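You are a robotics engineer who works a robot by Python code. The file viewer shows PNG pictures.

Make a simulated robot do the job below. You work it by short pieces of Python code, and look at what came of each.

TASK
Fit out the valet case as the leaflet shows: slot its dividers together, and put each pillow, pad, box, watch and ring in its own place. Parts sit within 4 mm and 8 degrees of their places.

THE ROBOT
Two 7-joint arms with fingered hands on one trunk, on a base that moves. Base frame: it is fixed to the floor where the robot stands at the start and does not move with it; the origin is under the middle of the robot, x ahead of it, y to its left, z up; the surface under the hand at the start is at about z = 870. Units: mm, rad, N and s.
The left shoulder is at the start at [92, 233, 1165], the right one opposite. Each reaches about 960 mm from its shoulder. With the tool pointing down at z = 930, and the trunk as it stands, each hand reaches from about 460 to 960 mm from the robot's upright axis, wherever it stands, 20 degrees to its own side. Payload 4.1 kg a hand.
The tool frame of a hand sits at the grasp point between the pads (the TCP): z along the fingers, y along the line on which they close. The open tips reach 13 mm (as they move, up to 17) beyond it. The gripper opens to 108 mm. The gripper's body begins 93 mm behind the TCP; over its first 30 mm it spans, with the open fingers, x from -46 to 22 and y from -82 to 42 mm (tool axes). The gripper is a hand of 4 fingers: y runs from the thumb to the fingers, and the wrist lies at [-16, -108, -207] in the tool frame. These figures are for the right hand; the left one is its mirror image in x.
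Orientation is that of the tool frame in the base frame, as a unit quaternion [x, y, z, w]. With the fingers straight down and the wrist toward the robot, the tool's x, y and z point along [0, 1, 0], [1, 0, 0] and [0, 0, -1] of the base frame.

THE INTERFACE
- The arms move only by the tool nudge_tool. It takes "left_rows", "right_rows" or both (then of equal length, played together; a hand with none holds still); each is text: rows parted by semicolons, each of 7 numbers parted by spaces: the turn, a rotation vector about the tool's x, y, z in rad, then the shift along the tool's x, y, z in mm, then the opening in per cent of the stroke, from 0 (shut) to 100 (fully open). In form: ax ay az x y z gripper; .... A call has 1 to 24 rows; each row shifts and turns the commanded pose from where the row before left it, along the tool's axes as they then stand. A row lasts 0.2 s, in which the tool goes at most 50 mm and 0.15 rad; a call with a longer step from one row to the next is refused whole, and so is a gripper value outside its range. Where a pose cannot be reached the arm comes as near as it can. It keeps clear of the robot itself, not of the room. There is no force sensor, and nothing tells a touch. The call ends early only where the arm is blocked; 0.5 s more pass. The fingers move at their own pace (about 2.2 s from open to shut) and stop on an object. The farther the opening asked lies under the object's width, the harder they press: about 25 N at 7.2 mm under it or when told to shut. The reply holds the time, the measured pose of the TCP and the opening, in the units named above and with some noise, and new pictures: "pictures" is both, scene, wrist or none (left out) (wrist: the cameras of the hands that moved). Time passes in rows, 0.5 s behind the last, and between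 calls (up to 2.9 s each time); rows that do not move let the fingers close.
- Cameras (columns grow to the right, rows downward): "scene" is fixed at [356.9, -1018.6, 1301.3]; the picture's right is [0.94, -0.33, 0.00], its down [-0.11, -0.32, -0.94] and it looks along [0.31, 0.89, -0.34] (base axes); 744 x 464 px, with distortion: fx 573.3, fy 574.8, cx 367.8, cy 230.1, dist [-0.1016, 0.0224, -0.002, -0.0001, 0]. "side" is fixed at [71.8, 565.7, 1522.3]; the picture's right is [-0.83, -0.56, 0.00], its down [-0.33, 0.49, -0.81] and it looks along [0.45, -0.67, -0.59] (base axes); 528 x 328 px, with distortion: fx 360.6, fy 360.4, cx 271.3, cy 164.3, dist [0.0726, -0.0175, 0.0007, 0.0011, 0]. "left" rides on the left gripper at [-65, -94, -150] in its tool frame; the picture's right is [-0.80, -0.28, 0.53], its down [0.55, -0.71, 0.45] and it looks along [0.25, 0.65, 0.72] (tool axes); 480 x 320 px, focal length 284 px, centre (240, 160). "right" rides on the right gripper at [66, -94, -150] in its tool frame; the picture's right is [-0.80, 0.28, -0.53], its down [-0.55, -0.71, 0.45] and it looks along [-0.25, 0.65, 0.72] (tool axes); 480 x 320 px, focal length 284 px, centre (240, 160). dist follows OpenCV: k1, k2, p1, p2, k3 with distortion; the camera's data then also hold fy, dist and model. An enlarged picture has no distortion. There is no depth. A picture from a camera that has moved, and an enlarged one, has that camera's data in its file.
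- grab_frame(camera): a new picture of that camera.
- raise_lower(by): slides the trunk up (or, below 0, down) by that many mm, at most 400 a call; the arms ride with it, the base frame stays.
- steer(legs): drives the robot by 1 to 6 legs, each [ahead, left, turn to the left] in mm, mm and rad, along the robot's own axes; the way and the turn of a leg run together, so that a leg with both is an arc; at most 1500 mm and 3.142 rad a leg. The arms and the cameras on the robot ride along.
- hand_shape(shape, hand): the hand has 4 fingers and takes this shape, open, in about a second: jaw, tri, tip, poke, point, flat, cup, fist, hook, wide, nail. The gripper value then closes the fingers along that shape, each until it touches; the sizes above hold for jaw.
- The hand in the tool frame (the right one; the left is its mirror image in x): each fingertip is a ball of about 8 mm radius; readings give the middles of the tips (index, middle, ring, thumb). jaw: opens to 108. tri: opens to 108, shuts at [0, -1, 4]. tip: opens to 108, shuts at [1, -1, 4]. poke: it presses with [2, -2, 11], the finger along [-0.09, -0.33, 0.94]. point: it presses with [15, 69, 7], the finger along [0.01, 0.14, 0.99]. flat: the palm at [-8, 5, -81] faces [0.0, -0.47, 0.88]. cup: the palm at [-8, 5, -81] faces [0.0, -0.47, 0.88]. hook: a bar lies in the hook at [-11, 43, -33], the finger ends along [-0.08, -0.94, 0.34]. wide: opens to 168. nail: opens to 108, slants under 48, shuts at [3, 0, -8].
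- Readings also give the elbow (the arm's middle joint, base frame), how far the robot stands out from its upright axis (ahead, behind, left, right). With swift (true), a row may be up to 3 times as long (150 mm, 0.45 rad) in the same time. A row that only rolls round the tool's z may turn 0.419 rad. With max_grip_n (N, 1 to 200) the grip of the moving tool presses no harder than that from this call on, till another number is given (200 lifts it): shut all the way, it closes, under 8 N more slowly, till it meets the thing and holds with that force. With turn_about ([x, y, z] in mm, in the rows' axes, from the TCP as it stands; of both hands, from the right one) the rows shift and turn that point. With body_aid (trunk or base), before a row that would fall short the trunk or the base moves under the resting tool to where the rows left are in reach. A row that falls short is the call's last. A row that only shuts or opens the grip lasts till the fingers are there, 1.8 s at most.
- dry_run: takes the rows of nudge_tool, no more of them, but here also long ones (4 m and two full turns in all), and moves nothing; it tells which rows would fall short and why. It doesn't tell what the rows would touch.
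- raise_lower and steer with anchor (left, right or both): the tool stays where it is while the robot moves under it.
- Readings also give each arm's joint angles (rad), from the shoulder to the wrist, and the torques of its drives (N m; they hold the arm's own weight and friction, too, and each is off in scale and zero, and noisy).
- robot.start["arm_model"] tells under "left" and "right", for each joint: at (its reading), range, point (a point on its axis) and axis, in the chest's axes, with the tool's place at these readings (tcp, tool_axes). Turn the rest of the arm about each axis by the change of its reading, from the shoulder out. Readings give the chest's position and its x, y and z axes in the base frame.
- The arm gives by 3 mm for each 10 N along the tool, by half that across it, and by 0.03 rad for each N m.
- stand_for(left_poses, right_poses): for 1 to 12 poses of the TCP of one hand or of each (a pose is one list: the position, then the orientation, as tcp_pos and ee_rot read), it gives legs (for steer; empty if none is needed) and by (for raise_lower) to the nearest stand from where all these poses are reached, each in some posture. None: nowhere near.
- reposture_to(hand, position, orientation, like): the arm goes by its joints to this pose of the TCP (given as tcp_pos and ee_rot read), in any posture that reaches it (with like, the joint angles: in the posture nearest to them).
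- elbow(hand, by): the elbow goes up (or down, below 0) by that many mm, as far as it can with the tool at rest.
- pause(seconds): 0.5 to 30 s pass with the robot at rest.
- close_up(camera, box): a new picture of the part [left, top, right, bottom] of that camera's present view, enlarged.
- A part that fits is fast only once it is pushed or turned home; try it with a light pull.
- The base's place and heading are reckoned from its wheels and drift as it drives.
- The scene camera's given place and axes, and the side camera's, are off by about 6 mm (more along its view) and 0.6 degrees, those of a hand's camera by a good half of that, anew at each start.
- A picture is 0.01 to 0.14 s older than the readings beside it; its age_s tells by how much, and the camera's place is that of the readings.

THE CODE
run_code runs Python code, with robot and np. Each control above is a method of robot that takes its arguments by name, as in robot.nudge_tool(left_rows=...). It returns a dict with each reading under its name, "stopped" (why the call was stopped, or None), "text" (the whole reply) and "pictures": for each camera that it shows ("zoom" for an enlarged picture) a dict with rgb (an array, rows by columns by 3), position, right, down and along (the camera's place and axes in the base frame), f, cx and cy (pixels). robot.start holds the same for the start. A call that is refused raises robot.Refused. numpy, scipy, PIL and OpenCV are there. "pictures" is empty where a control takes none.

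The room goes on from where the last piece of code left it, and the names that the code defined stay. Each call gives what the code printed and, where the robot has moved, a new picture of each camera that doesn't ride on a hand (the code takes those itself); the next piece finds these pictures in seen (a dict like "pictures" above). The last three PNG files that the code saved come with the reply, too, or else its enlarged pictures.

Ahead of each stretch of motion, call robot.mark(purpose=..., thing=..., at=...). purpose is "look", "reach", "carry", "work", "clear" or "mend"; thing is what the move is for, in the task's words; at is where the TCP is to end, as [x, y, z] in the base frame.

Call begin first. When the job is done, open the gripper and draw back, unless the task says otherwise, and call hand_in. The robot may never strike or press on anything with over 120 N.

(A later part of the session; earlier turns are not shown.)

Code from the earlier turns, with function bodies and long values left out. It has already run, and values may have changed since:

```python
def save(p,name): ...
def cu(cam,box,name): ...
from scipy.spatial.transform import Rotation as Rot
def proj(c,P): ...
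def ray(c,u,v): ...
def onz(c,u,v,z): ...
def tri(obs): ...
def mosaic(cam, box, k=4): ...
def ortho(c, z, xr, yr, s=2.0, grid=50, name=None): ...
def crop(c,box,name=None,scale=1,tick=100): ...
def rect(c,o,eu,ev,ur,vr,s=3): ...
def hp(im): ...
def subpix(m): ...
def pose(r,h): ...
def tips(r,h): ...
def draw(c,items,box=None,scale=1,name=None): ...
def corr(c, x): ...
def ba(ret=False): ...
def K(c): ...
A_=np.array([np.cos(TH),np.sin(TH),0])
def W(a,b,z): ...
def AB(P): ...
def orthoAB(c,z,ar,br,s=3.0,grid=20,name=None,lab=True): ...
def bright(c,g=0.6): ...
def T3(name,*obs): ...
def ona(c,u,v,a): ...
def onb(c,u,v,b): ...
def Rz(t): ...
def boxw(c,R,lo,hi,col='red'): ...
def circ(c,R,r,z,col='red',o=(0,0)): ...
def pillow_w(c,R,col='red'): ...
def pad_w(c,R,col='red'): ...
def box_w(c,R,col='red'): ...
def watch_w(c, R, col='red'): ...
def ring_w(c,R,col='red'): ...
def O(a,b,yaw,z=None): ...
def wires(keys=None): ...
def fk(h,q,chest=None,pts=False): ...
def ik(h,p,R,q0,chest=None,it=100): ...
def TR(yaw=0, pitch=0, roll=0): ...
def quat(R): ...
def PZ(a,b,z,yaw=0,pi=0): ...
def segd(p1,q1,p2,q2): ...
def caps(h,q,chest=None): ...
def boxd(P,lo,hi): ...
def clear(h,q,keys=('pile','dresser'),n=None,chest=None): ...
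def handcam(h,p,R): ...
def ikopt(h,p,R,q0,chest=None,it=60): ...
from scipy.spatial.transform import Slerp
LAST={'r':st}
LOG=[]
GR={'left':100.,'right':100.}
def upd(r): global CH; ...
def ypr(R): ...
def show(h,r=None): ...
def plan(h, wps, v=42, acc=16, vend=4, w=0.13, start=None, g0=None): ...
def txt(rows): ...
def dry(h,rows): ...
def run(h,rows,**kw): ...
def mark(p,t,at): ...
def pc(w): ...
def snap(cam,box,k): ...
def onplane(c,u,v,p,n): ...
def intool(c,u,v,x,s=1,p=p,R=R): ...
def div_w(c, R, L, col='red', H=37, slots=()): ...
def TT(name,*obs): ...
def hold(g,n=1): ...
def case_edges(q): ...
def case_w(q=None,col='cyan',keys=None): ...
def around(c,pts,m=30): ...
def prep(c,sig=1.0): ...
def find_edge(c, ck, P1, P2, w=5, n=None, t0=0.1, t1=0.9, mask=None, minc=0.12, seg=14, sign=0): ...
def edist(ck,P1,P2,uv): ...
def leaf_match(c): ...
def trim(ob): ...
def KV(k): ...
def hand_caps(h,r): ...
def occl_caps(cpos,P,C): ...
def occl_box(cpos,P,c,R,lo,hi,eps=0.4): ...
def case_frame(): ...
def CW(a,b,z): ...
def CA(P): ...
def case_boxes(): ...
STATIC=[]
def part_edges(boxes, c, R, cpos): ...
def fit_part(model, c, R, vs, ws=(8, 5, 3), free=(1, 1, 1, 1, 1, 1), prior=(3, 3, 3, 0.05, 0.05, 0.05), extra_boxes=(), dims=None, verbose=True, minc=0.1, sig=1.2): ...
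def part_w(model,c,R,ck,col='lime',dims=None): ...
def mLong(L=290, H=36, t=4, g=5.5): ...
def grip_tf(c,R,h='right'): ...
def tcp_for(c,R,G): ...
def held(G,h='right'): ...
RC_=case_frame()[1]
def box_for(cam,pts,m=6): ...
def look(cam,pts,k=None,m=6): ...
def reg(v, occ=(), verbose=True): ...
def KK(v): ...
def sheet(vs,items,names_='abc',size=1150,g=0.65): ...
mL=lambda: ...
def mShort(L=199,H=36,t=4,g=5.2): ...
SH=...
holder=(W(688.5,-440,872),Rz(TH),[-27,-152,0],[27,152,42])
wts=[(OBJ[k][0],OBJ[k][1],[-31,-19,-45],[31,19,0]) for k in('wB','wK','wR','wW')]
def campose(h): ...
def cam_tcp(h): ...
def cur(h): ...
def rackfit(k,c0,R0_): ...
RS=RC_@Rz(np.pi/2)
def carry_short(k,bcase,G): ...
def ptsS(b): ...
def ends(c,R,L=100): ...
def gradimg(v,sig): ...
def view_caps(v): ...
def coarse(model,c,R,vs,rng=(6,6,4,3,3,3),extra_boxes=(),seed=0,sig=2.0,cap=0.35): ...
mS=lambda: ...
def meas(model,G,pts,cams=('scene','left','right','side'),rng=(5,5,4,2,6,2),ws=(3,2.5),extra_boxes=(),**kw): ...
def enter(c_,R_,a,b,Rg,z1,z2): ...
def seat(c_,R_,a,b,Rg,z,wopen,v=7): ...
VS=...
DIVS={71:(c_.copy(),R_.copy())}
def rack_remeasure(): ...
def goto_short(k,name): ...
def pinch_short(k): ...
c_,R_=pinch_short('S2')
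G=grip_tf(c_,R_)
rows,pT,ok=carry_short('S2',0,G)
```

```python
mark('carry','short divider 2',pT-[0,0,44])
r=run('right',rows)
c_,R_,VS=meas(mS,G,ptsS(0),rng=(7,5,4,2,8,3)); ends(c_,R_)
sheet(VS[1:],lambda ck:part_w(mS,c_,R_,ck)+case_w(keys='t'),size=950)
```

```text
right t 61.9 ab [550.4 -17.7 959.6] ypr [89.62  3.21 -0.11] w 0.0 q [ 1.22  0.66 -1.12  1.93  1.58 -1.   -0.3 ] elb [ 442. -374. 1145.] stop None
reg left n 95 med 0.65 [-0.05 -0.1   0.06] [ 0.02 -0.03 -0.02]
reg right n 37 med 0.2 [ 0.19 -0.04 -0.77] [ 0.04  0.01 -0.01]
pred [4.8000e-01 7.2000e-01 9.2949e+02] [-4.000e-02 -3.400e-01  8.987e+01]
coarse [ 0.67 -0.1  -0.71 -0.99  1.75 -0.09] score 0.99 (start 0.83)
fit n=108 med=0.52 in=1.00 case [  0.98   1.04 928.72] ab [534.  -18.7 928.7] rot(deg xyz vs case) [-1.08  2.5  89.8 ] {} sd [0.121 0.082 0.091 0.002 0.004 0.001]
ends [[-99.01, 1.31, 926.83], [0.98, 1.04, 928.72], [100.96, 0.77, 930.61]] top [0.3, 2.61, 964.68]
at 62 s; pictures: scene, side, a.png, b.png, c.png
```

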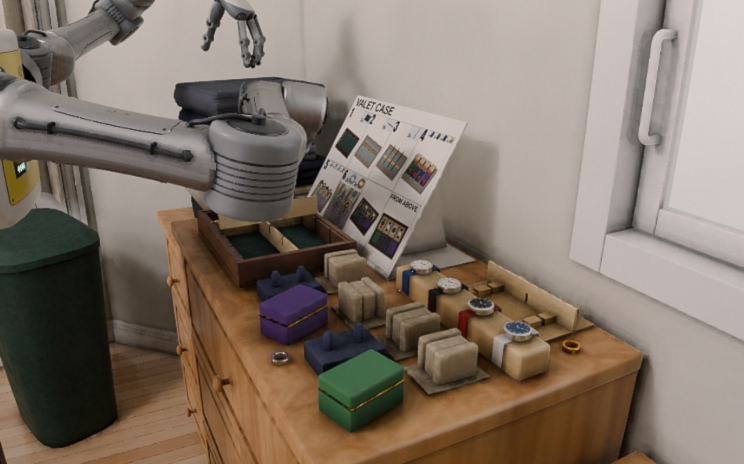

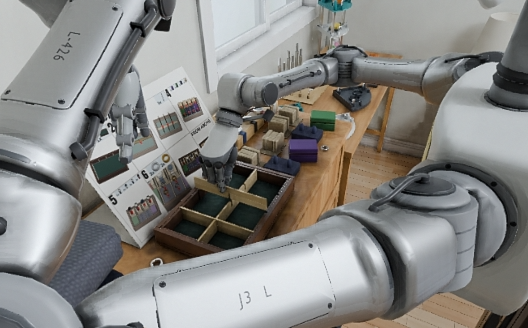

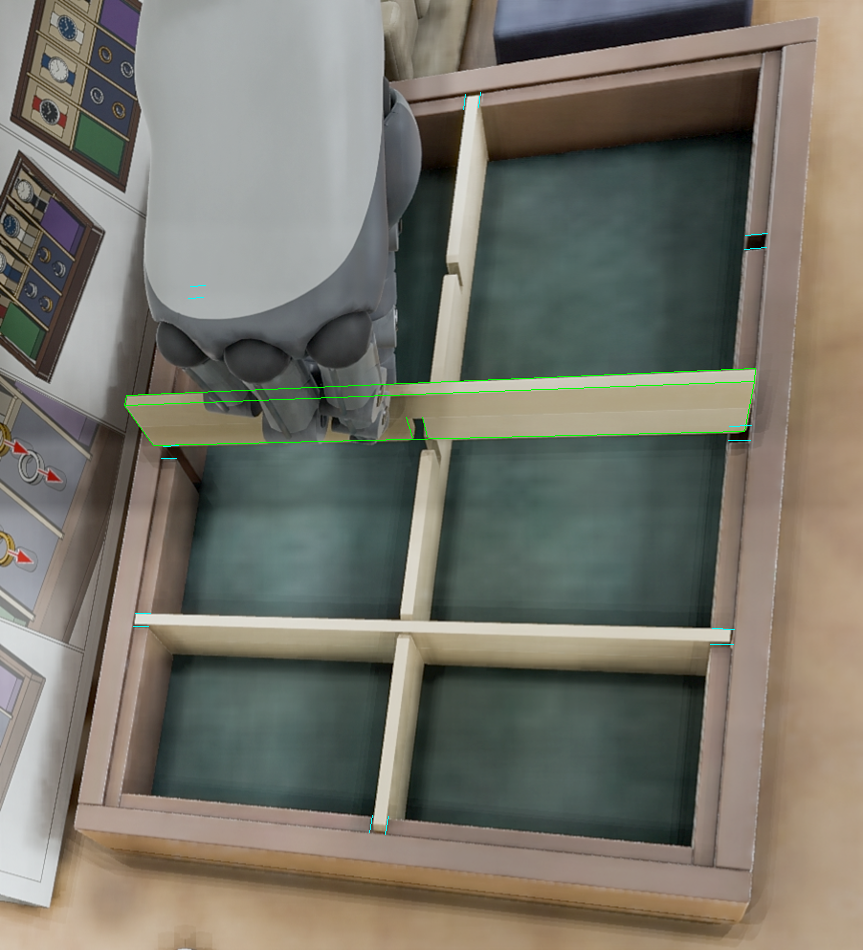

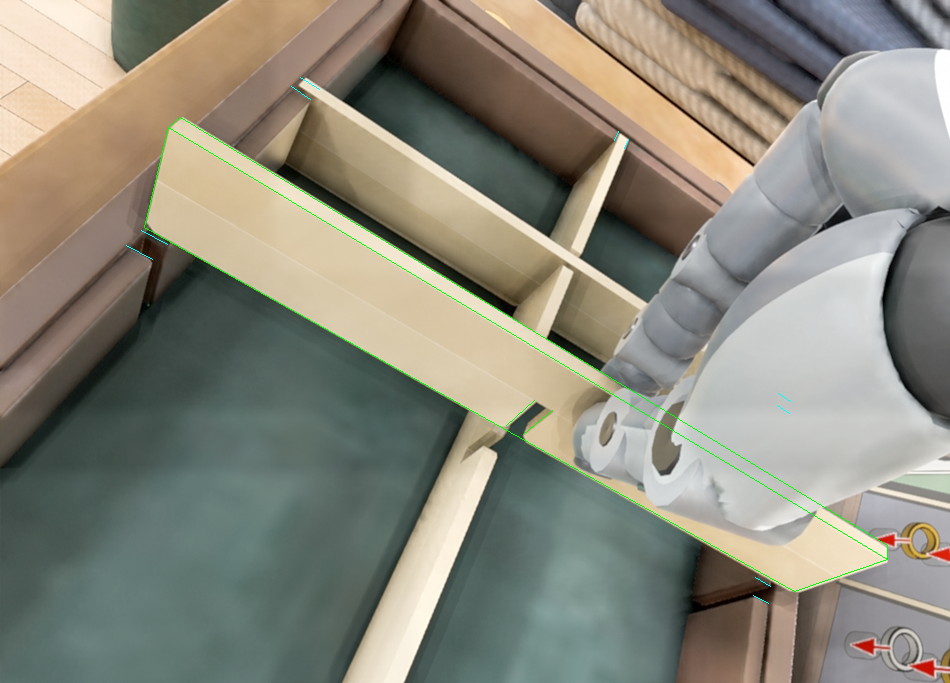

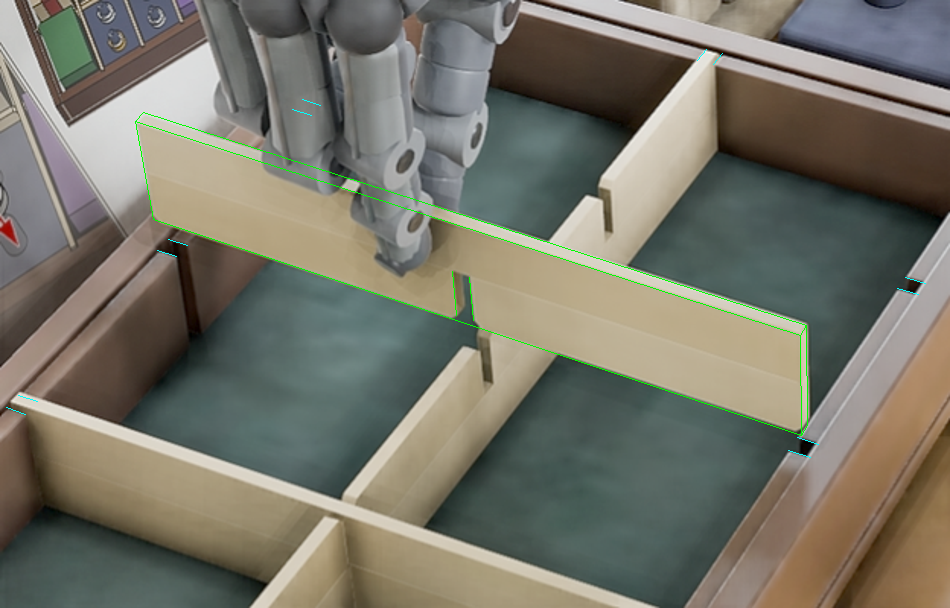

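```python
def insert(c_,R_,a,b,Rg,z1,z2,z3,v3=7,tail=None):
    G=grip_tf(c_,R_)
    p1,R1_=tcp_for(CW(a,b,z1),Rg,G); p2,_=tcp_for(CW(a,b,z2),Rg,G); p3,_=tcp_for(CW(a,b,z3),Rg,G)
    rows,_,_=plan('right',[dict(p=p1,R=R1_,r=0,v=2.0),dict(p=p2,v=3,r=0),dict(p=p3,v=v3)],vend=2,w=0.2)
    if tail is not None: rows=np.vstack([rows,tail])
    print(len(rows)); run('right',rows); return G
G=insert(c_,R_,0.1,-0.1,RS,925,915,884.9)
c_,R_,VS=meas(mS,G,[CW(a,db,z) for a in(-115,115) for db in(-20,20) for z in(885,945)],cams=('left','right','side'),rng=(2,2,8,4,3,1)); ends(c_,R_)
sheet(VS[1:],lambda ck:part_w(mS,c_,R_,ck),size=850)
```

```text
13
right t 65.0 ab [548.5 -20.1 926.5] ypr [89.95  5.78  0.39] w 0.0 q [ 1.15  0.65 -1.12  1.89  1.58 -0.96 -0.38] elb [ 432. -375. 1114.] stop None
reg left n 90 med 0.45 [ 0.06  0.26 -0.01] [-0.13  0.2  -0.13]
reg right n 34 med 0.26 [-0.17  0.21 -0.65] [-0.15 -0.03  0.01]
pred [-6.6000e-01  2.5000e-01  8.9666e+02] [-5.500e-01  1.000e-02  9.013e+01]
coarse [-0.11 -1.99  0.64 -3.47  0.69  0.9 ] score 0.80 (start 0.59)
fit n=36 med=0.95 in=0.86 case [1.8200e+00 2.1000e-01 8.9782e+02] ab [534.8 -19.5 897.8] rot(deg xyz vs case) [-4.35  0.91 90.93] {} sd [0.218 0.219 0.23  0.004 0.008 0.003]
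ends [[-97.88, -1.53, 890.23], [1.82, 0.21, 897.82], [101.52, 1.96, 905.41]] top [-0.92, 0.74, 933.71]
at 65 s; pictures: scene, side, a.png, b.png
```

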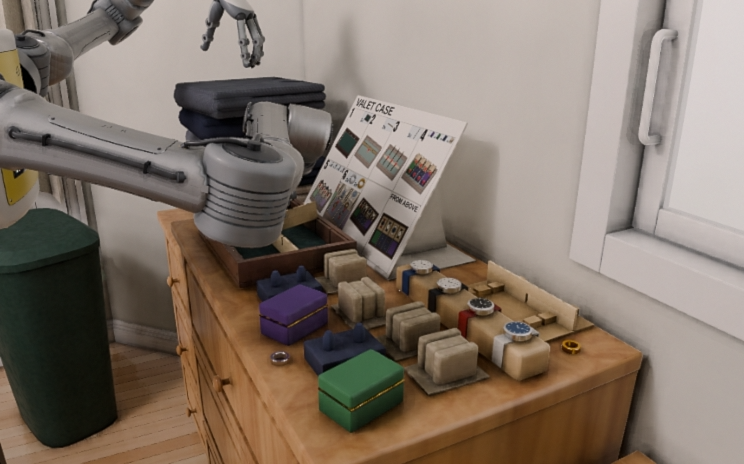

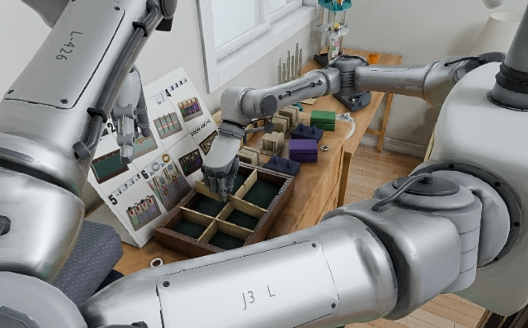

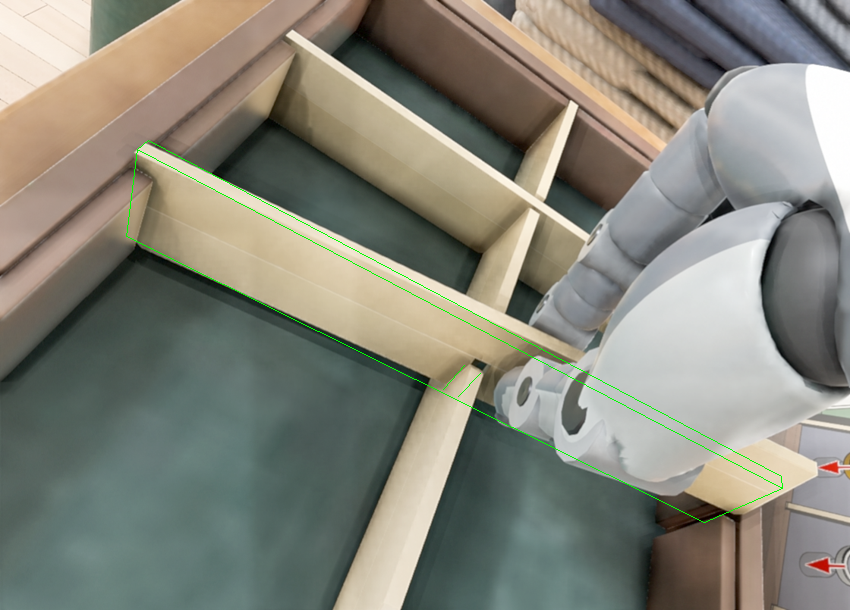

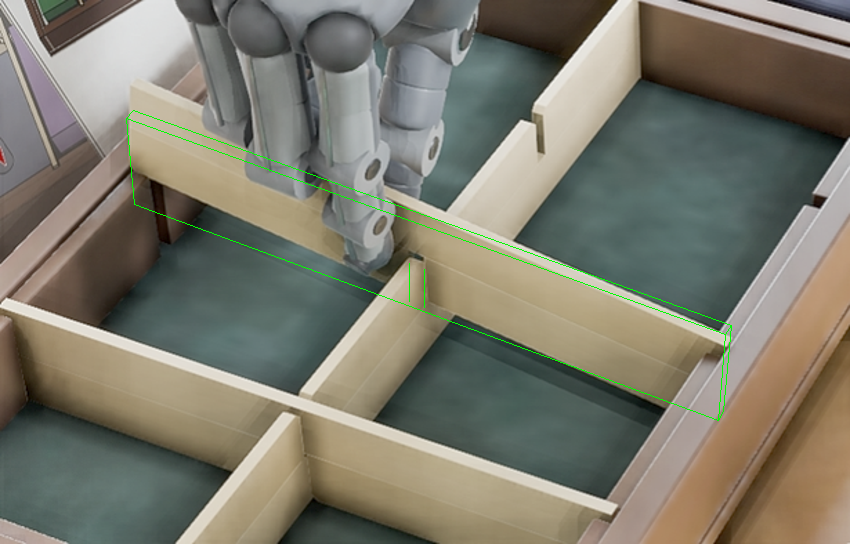

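```python
VS.append(look('scene',[CW(a,db,z) for a in(-115,115) for db in(-20,20) for z in(885,965)]))
c0=CW(3,0,904); R0_=RS@Rot.from_euler('x',-9,degrees=True).as_matrix()
c1,R1_=coarse(mS,c0,R0_,VS,rng=(3,5,5,4,6,2)); c_,R_,_=fit_part(mS,c1,R1_,VS,ws=(3,2.5)); ends(c_,R_)
print('G',grip_tf(c_,R_)[0],'was',G[0]); print(LAST['r']['right_fingertips'],LAST['r']['right_joint torques'],LOG[-2]['right_joint torques'])
Zs=look('scene',[CW(a,db,z) for a in(75,112) for db in(-20,20) for z in(905,945)]); Zd=look('side',[CW(a,db,z) for a in(75,112) for db in(-20,20) for z in(905,945)]); Zr=look('right',[CW(a,db,z) for a in(80,112) for db in(-12,12) for z in(910,935)],6)
sheet([Zs,Zd,Zr],lambda ck:part_w(mS,c_,R_,ck)+case_w(keys='tli'),size=1000)
```

```text
coarse [ 0.6  -0.15 -0.17 -0.53  0.81  0.85] score 0.99 (start 0.91)
fit n=80 med=0.48 in=0.97 case [3.4100e+00 5.0000e-01 9.0351e+02] ab [536.4 -19.2 903.5] rot(deg xyz vs case) [-9.37  1.07 90.52] {} sd [0.166 0.159 0.103 0.002 0.005 0.002]
ends [[-95.25, -0.71, 887.23], [3.41, 0.5, 903.51], [102.06, 1.7, 919.79]] top [-2.46, 1.11, 939.02]
G [12.44489865 -2.63565954 23.56467722] was [16.46339018 -3.61055294 30.37645469]
[[2.1, 4.4, 4.9], [-10.0, -2.6, -62.9], [-26.9, -3.6, -70.6], [2.1, -7.3, 2.4]] [19.89, 7.03, -0.59, 0.11, -0.31, -1.21, -0.15] [34.64, 8.32, 9.83, 3.04, -0.33, 1.07, 0.17]
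at 65 s; pictures: a.png, b.png, c.png
```

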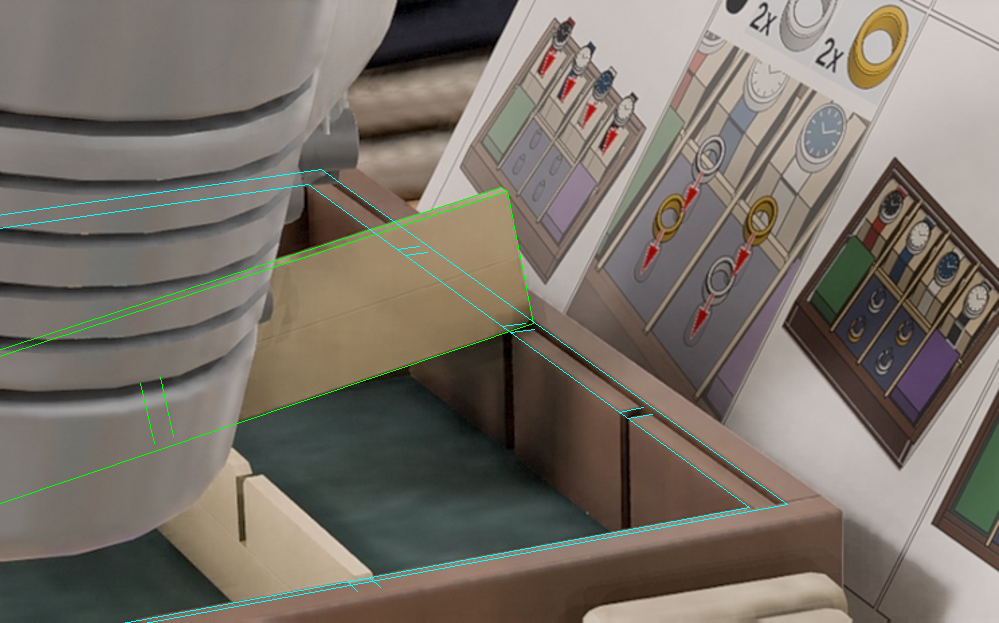

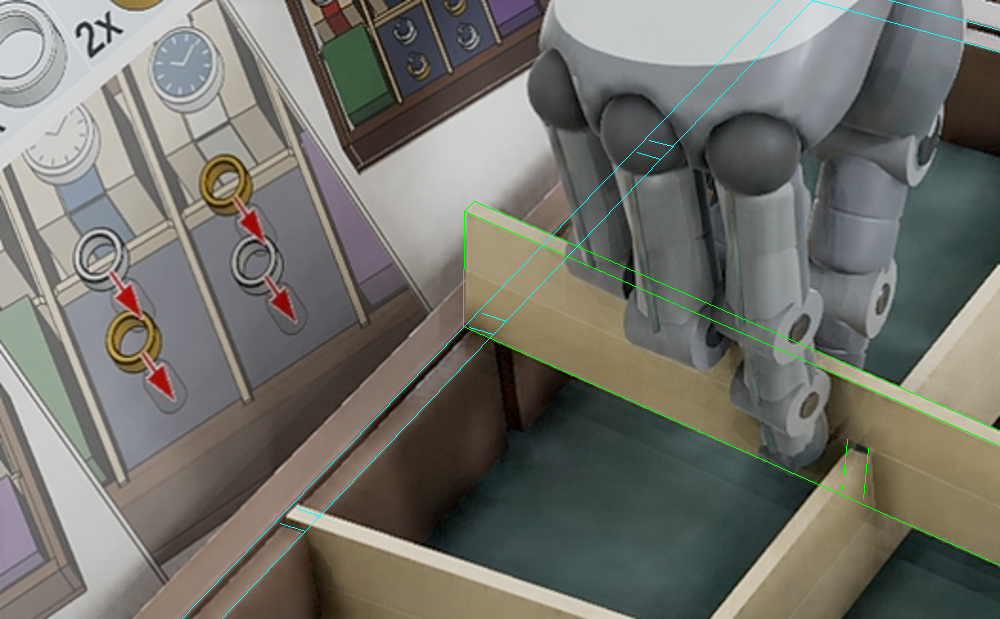

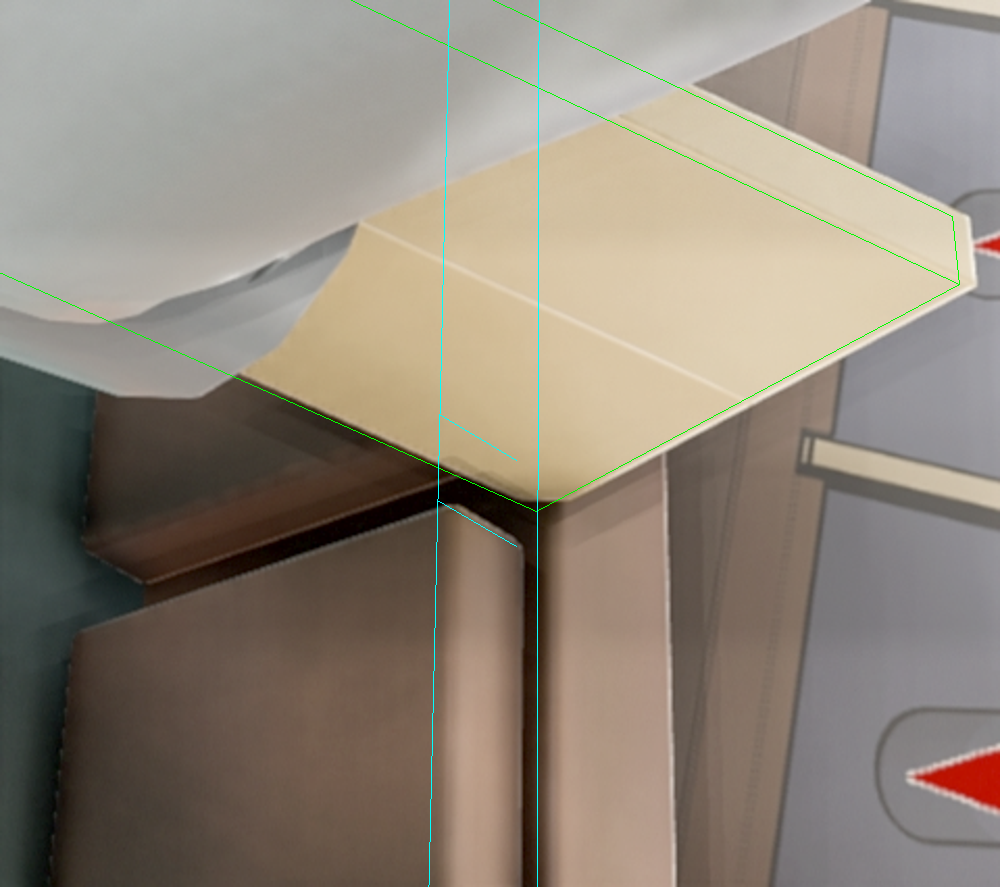

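```python
d=robot.dry_run(right_rows='0 0 0 0 0 0 0'); key=[k for k in d if 'fingertips' in k][0]
print(np.array(d[key])-tips(LAST['r'],'right'))
p3,R3_=tcp_for(CW(0.1,-0.1,884.9),RS,G); print(p3-cur('right')[0],ypr(R3_),ypr(cur('right')[1]))
```

```text
[[  1.10979076   1.18715047 -11.08193877]
 [  1.70321921   0.02142508 -11.75015189]
 [  1.67452951   0.3290951  -11.19625196]
 [  1.38662744   0.95384161 -11.39178144]]
[  1.10460705  -0.22802543 -11.92036864] [89.75465942  5.69703539  0.93142397] [89.94471872  5.69267423  0.37408729]
at 65 s; pictures: scene, side
```

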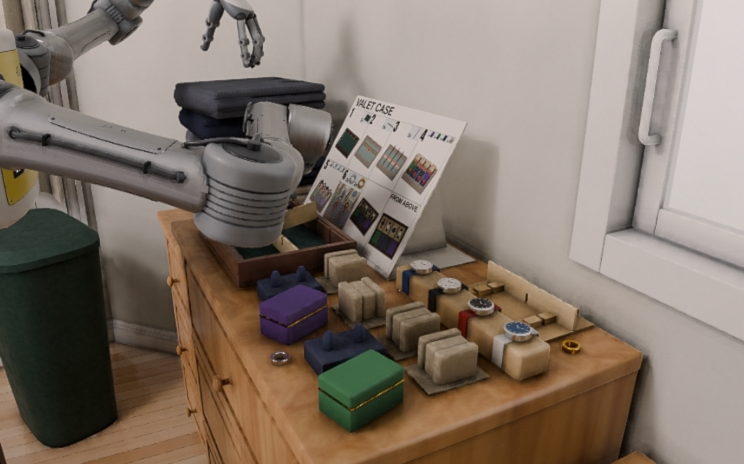

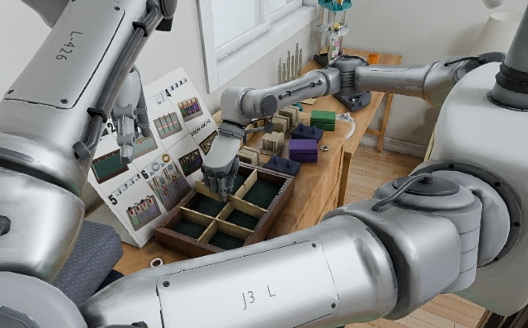

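```python
G=grip_tf(c_,R_); p,R=cur('right')
Rmid=RS@Rot.from_euler('x',-5,degrees=True).as_matrix()
pm,Rm=tcp_for(CW(1.6,0.1,913.5),Rmid,G); pe,Re=tcp_for(CW(0,0,924),RS,G); print(ypr(Re))
rows,PPp,_=plan('right',[dict(p=p+[0,0,1],R=R,r=2,v=6),dict(p=pm,R=Rm,r=3,v=5),dict(p=pe,R=Re,v=5)],start=(p3,R3_),vend=2,w=0.3); print(len(rows),dry('right',rows)['text'][:25])
mark('mend','short divider 2',pe)
r=run('right',rows)
c_,R_,VS=meas(mS,G,ptsS(0),rng=(4,4,4,4,4,2)); ends(c_,R_)
sheet(VS[1:],lambda ck:part_w(mS,c_,R_,ck)+case_w(keys='t'),size=950)
```

```text
[88.32950046  6.45033527  9.81728078]
7 every row is in reach
rig
right t 67.6 ab [549.3 -20.  943.5] ypr [88.54  6.32  9.63] w 0.0 q [ 1.18  0.63 -1.06  1.79  1.77 -1.06 -0.4 ] elb [ 444. -362. 1126.] stop None
reg left n 98 med 0.66 [0.32 0.17 0.08] [-0.1   0.07 -0.02]
reg right n 37 med 0.17 [ 0.23 -1.1  -0.99] [0.02 0.19 0.05]
pred [-8.0000e-02 -6.0000e-01  9.2264e+02] [-0.22  0.16 90.21]
coarse [-0.42  0.84  0.21 -0.46 -0.22  0.5 ] score 0.99 (start 0.88)
fit n=97 med=0.38 in=0.98 case [-4.1000e-01 -9.3000e-01  9.2283e+02] ab [532.6 -20.7 922.8] rot(deg xyz vs case) [-0.7  -0.17 90.63] {} sd [0.148 0.107 0.116 0.002 0.005 0.002]
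ends [[-100.4, -2.03, 921.61], [-0.41, -0.93, 922.83], [99.57, 0.16, 924.05]] top [-0.85, -1.04, 958.83]
at 68 s; pictures: scene, side, a.png, b.png, c.png
```

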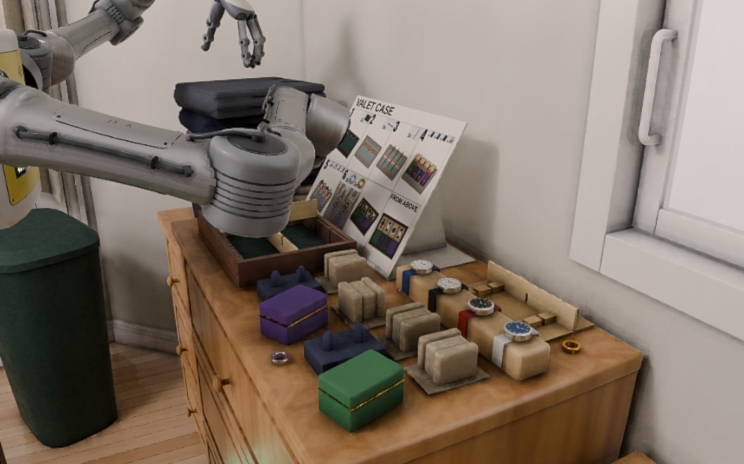

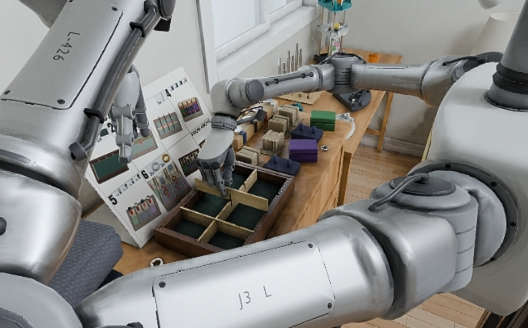

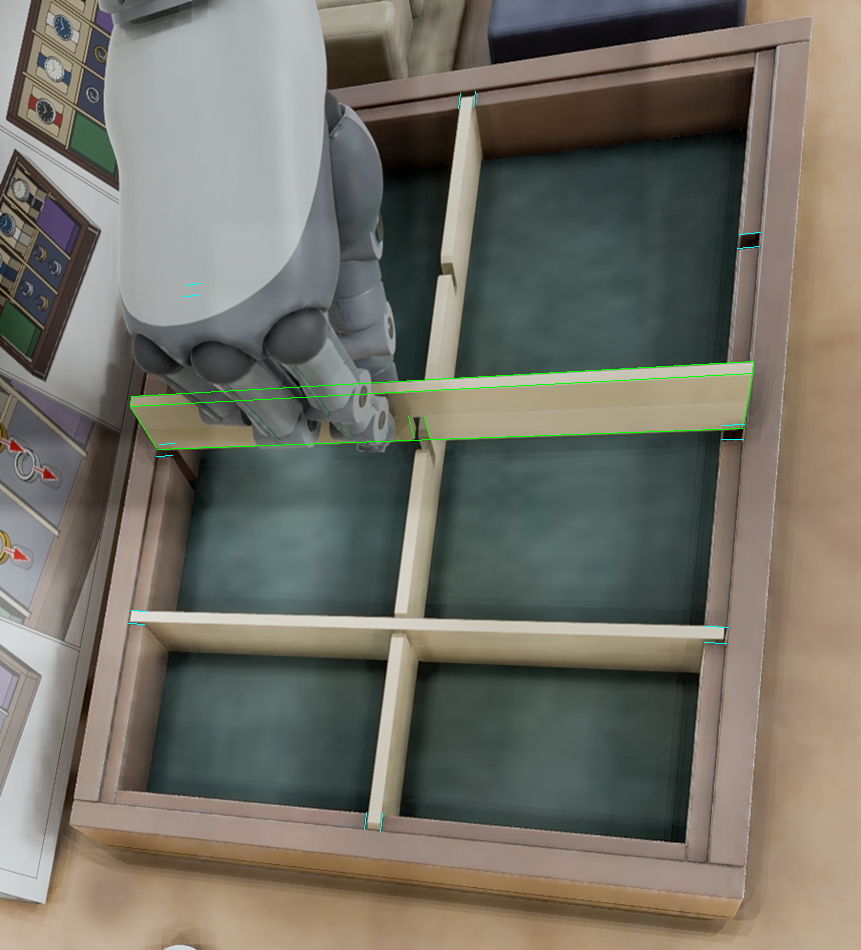

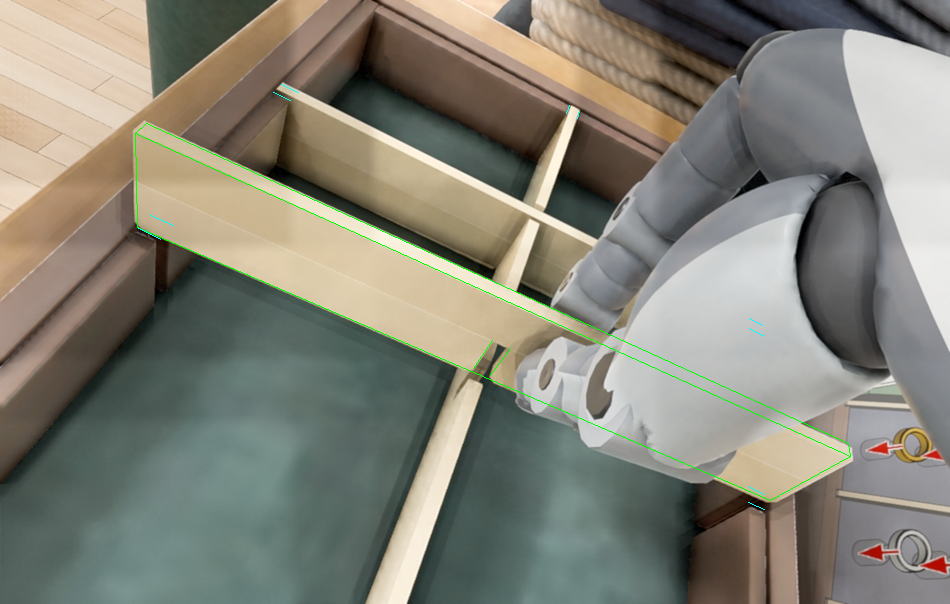

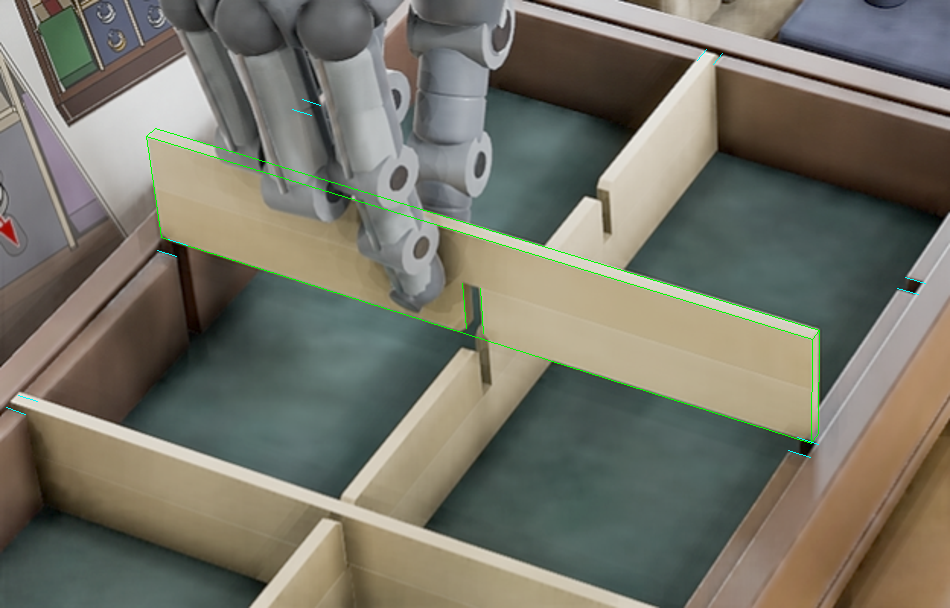

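```python
def align(c_,R_,a,b,Rg,z,n=2):
    G=grip_tf(c_,R_); p1,R1_=tcp_for(CW(a,b,z),Rg,G); p,R=cur('right')
    d=np.linalg.norm(p1-p); rows,_,_=plan('right',[dict(p=p1,R=R1_,v=max(1.5,d/n))],vend=2,w=0.6); run('right',rows); return G
mark('carry','short divider 2',cur('right')[0]-[0,0,38])
G=align(c_,R_,0.1,-0.1,RS,922.3)
c_,R_,VS=meas(mS,G,ptsS(0),cams=('left','right','side'),rng=(2,2,2,1,2,1)); ends(c_,R_)
```

```text
right t 68.3 ab [549.9 -19.5 944.6] ypr [87.84  5.96 10.37] w 0.0 q [ 1.18  0.62 -1.06  1.78  1.78 -1.06 -0.39] elb [ 441. -366. 1122.] stop None
reg left n 97 med 0.64 [0.3  0.19 0.04] [-0.1   0.07 -0.02]
reg right n 39 med 0.25 [-0.02 -0.14 -0.39] [ 0.03 -0.01  0.  ]
pred [5.8000e-01 8.0000e-01 9.2331e+02] [ 0.11  0.12 90.05]
coarse [-0.7   0.62 -1.48  0.75  0.52 -0.09] score 0.99 (start 0.92)
fit n=93 med=0.30 in=1.00 case [3.9000e-01 3.3000e-01 9.2239e+02] ab [533.4 -19.4 922.4] rot(deg xyz vs case) [ 0.39  0.17 89.97] {} sd [0.116 0.087 0.107 0.002 0.004 0.001]
ends [[-99.6, 0.37, 923.08], [0.39, 0.33, 922.39], [100.39, 0.28, 921.7]] top [0.64, 0.43, 958.39]
at 68 s; pictures: scene, side, 729_zoom.png, 730_zoom.png, 731_zoom.png
```

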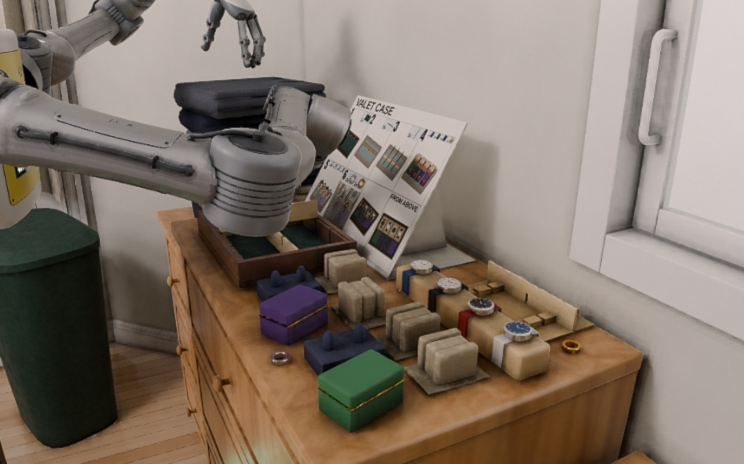

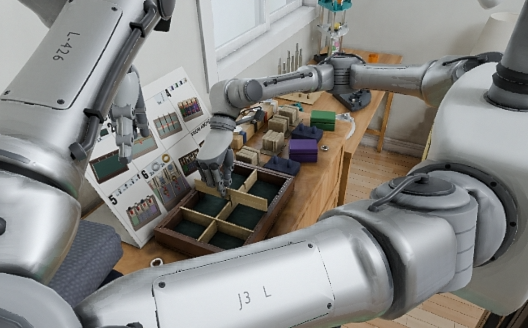

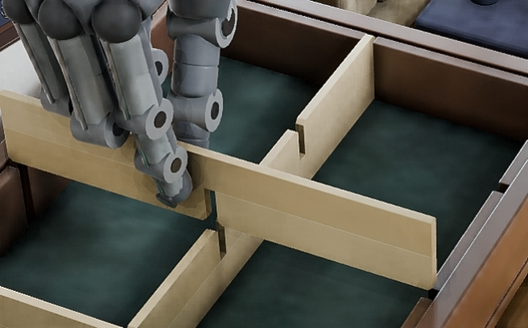

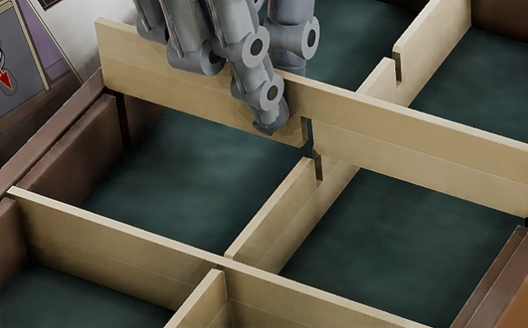

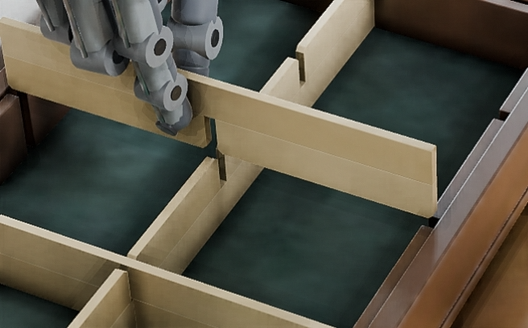

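```python
def shift(dcase,v=2.5,tail=None):
    p,R=cur('right'); rows,_,_=plan('right',[dict(p=p+RC_@np.array(d,float),R=R,v=v,r=0) for d in dcase],vend=2)
    if tail is not None: rows=np.vstack([rows,tail])
    return run('right',rows)
G=grip_tf(c_,R_)
shift([[-0.3,-0.4,-1],[-0.3,-0.4,-7.5]],v=2.2)
c_,R_,VS=meas(mS,G,ptsS(0),cams=('left','right','side'),rng=(2,2,4,3,2,1)); ends(c_,R_)
sheet(VS[1:],lambda ck:part_w(mS,c_,R_,ck),size=850)
```

```text
right t 69.6 ab [548.5 -20.6 936.5] ypr [87.84  5.96 10.37] w 0.0 q [ 1.17  0.62 -1.07  1.78  1.77 -1.06 -0.4 ] elb [ 439. -363. 1120.] stop None
reg left n 95 med 0.67 [0.3  0.17 0.07] [-0.1   0.07 -0.02]
reg right n 40 med 0.28 [ 0.06  0.   -0.13] [-0.03  0.01  0.02]
pred [-1.1900e+00 -5.7000e-01  9.1479e+02] [ 0.36  0.16 89.96]
coarse [ 0.89  0.05 -0.19  0.25 -0.63  0.22] score 0.99 (start 0.97)
fit n=91 med=0.34 in=1.00 case [-8.70e-01 -3.40e-01  9.15e+02] ab [532.2 -20.1 915. ] rot(deg xyz vs case) [ 0.36  0.14 90.01] {} sd [0.123 0.091 0.108 0.002 0.004 0.001]
ends [[-100.87, -0.36, 915.62], [-0.87, -0.34, 915.0], [99.13, -0.33, 914.37]] top [-0.64, -0.25, 950.99]
at 70 s; pictures: scene, side, a.png, b.png
```

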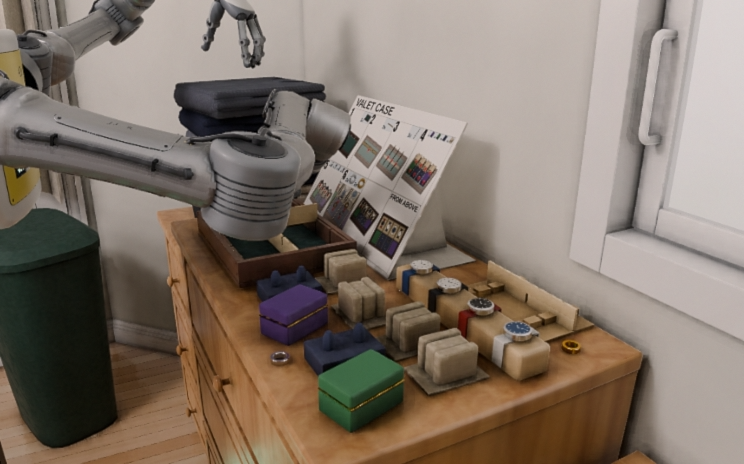

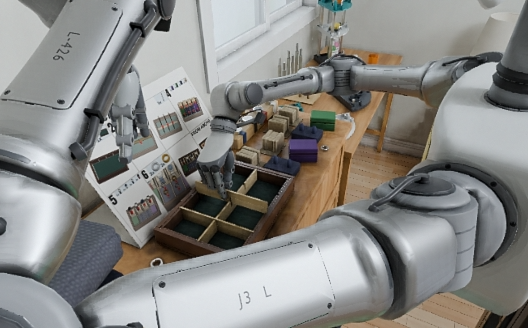

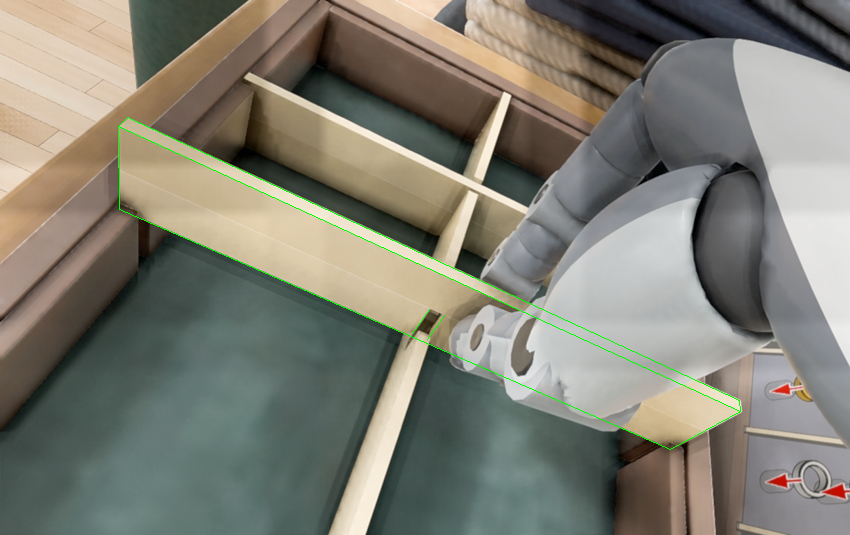

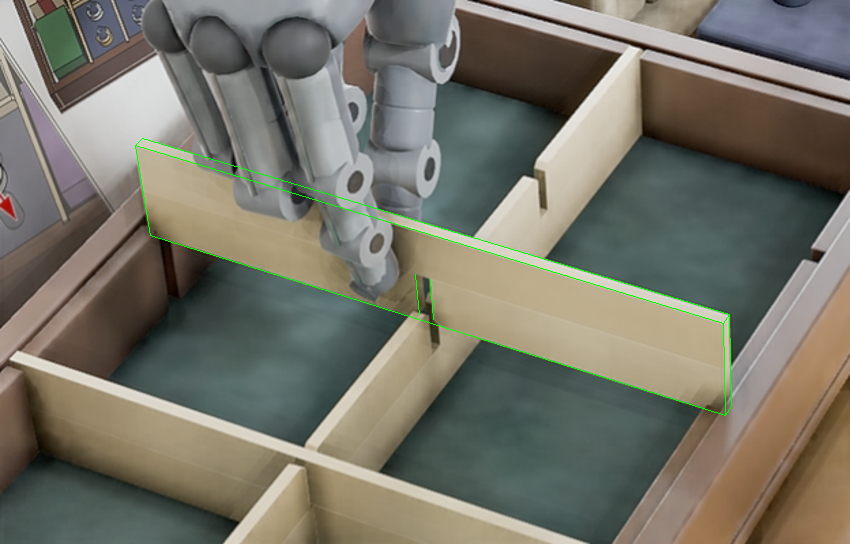

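```python
shift([[0.9,0.3,-6],[0.9,0.3,-30.2]],v=5.5,tail=np.vstack([hold(0,1),hold(pc(11),2)]))
c_,R_,VS=meas(mS,[CW(0,0,885),RS],[CW(a,db,z) for a in(-115,115) for db in(-20,20) for z in(885,935)],cams=('left','right','side'),rng=(2,2,6,3,2,1)); ends(c_,R_)
sheet(VS[1:],lambda ck:part_w(mS,c_,R_,ck),size=850)
```

```text
right t 72.7 ab [550.8 -19.9 905.2] ypr [87.84  5.96 10.37] w 13.5 q [ 1.12  0.59 -1.1   1.75  1.73 -1.03 -0.44] elb [ 434. -358. 1108.] stop None
reg left n 94 med 0.79 [0.24 0.25 0.02] [-0.09  0.07 -0.01]
reg right n 26 med 0.24 [-0.27 -0.13 -1.08] [ 0.   -0.05  0.01]
pred [  0.   0. 885.] [ 0.  0. 90.]
coarse [-0.53 -0.48  0.18  0.08 -0.   -0.24] score 1.00 (start 1.00)
fit n=58 med=0.40 in=1.00 case [ 4.8000e-01 -3.1000e-01  8.8518e+02] ab [533.5 -20.  885.2] rot(deg xyz vs case) [-2.0e-02  1.3e-01  9.0e+01] {} sd [1.47e-01 3.00e+00 1.22e-01 3.00e-03 4.00e-03 2.00e-03]
ends [[-99.52, -0.31, 885.15], [0.48, -0.31, 885.18], [100.48, -0.31, 885.22]] top [0.47, -0.23, 921.18]
at 73 s; pictures: scene, side, a.png, b.png
```

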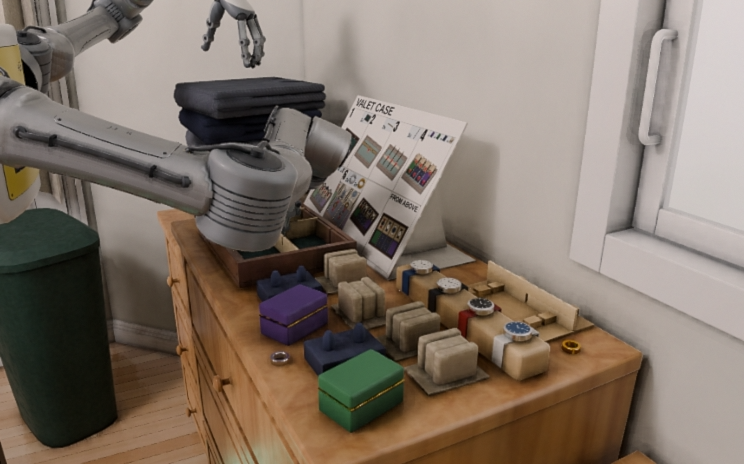

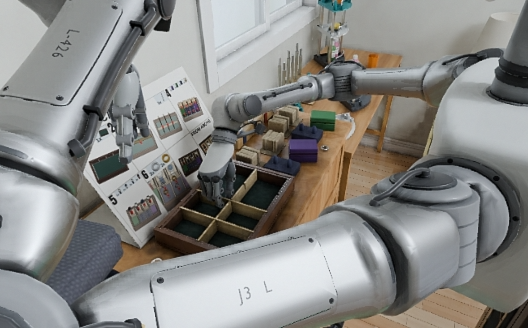

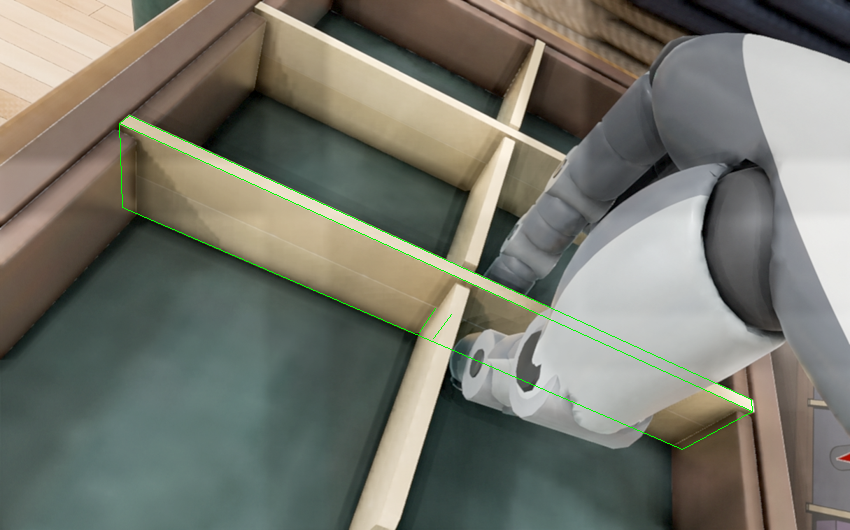

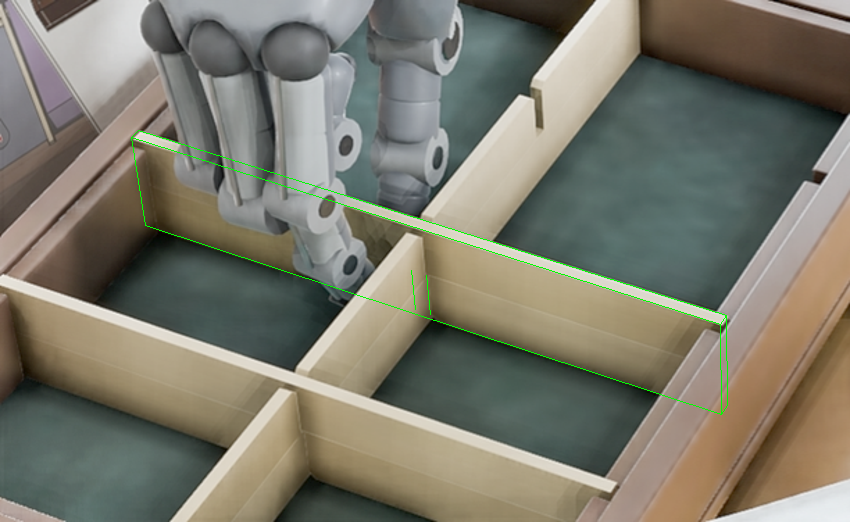

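```python
STATIC.append((c_.copy(),R_.copy(),[-2,-100,0],[2,100,36])); DIVS[0]=(c_.copy(),R_.copy())
rack_remeasure()
def goto_short(k,name):
    p,R=cur('right'); top=AB(SH[k][0]+SH[k][1][:,2]*36); hov=W(top[0]+0.6,top[1]-16.5,927)
    Rm=Slerp([0,1],Rot.from_matrix(np.array([R,TR(0,4)])))
    rows,PPp,_=plan('right',[dict(p=p+[0,0,75]+A_*5,r=35,v=25),dict(p=W(620,-340,990),R=Rm(0.55).as_matrix(),r=120),dict(p=hov+[0,0,45],R=TR(0,4),r=35),dict(p=hov,v=18)],v=44,w=0.14)
    d=dry('right',rows)['text']; print(len(rows),d[:30])
    if d.startswith('every'):
        mark('reach',name,hov-[0,0,18]); run('right',rows); print('cur',AB(cur('right')[0]).round(1),'want',AB(hov).round(1)); return hov
hov=goto_short('S3','short divider 3')
if hov is not None and np.abs(AB(cur('right')[0]-hov))[:2].max()<3:
    c_,R_=pinch_short('S3'); G=grip_tf(c_,R_); print(G[0])
    rows,pT,ok=carry_short('S3',-71,G)
```

```text
coarse [-0.4   0.23  0.14  0.09 -1.35  0.09] score 0.88 (start 0.81)
fit n=64 med=0.57 in=1.00 case [ 277.92 -423.44  877.37] ab [ 816.  -439.8  877.4] rot(deg xyz vs case) [ 0.03 -1.12 -0.66] {} sd [0.199 0.169 0.007 0.001]
S3 top [ 815.3 -439.9  913.4]
20 every row is in reach
right fi
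right t 77.7 ab [ 812.7 -456.1  926. ] ypr [-0.03  3.84  0.29] w 13.4 q [ 1.14  0.82 -1.09  1.08  1.11 -0.8   0.44] elb [ 412. -430. 1149.] stop None
cur [ 813.1 -456.1  926.1] want [ 815.9 -456.4  927. ]
right t 79.9 ab [ 816.1 -456.9  910.6] ypr [-0.51  4.15  0.12] w 2.7 q [ 1.12  0.79 -1.09  1.05  1.08 -0.77  0.44] elb [ 412. -428. 1138.] stop None
coarse [ 0.18 -0.61  1.23 -0.1   0.77  0.02] score 0.80 (start 0.59)
fit n=104 med=0.61 in=0.96 case [ 278.21 -423.92  878.09] ab [ 816.3 -440.3  878.1] rot(deg xyz vs case) [-0.53  0.36 -0.78] {} sd [0.143 0.15  0.142 0.002 0.005 0.002]
[16.98071534 -2.84287102 31.90830006]
[551.2 -90.3 960.9] [90.3  4.6  0.6]
21 leaflet clearance 52 every row is in reach
right fingertips at the last pose, as now bent (base frame): [[554.0, -4.0, 956.0], [568.0, -18.0, 1014.0], [586.0, -19.0, 1022.0], [557.0, -18.0, 957.0]]
at 80 s; pictures: scene, side, a.png, b.png
```

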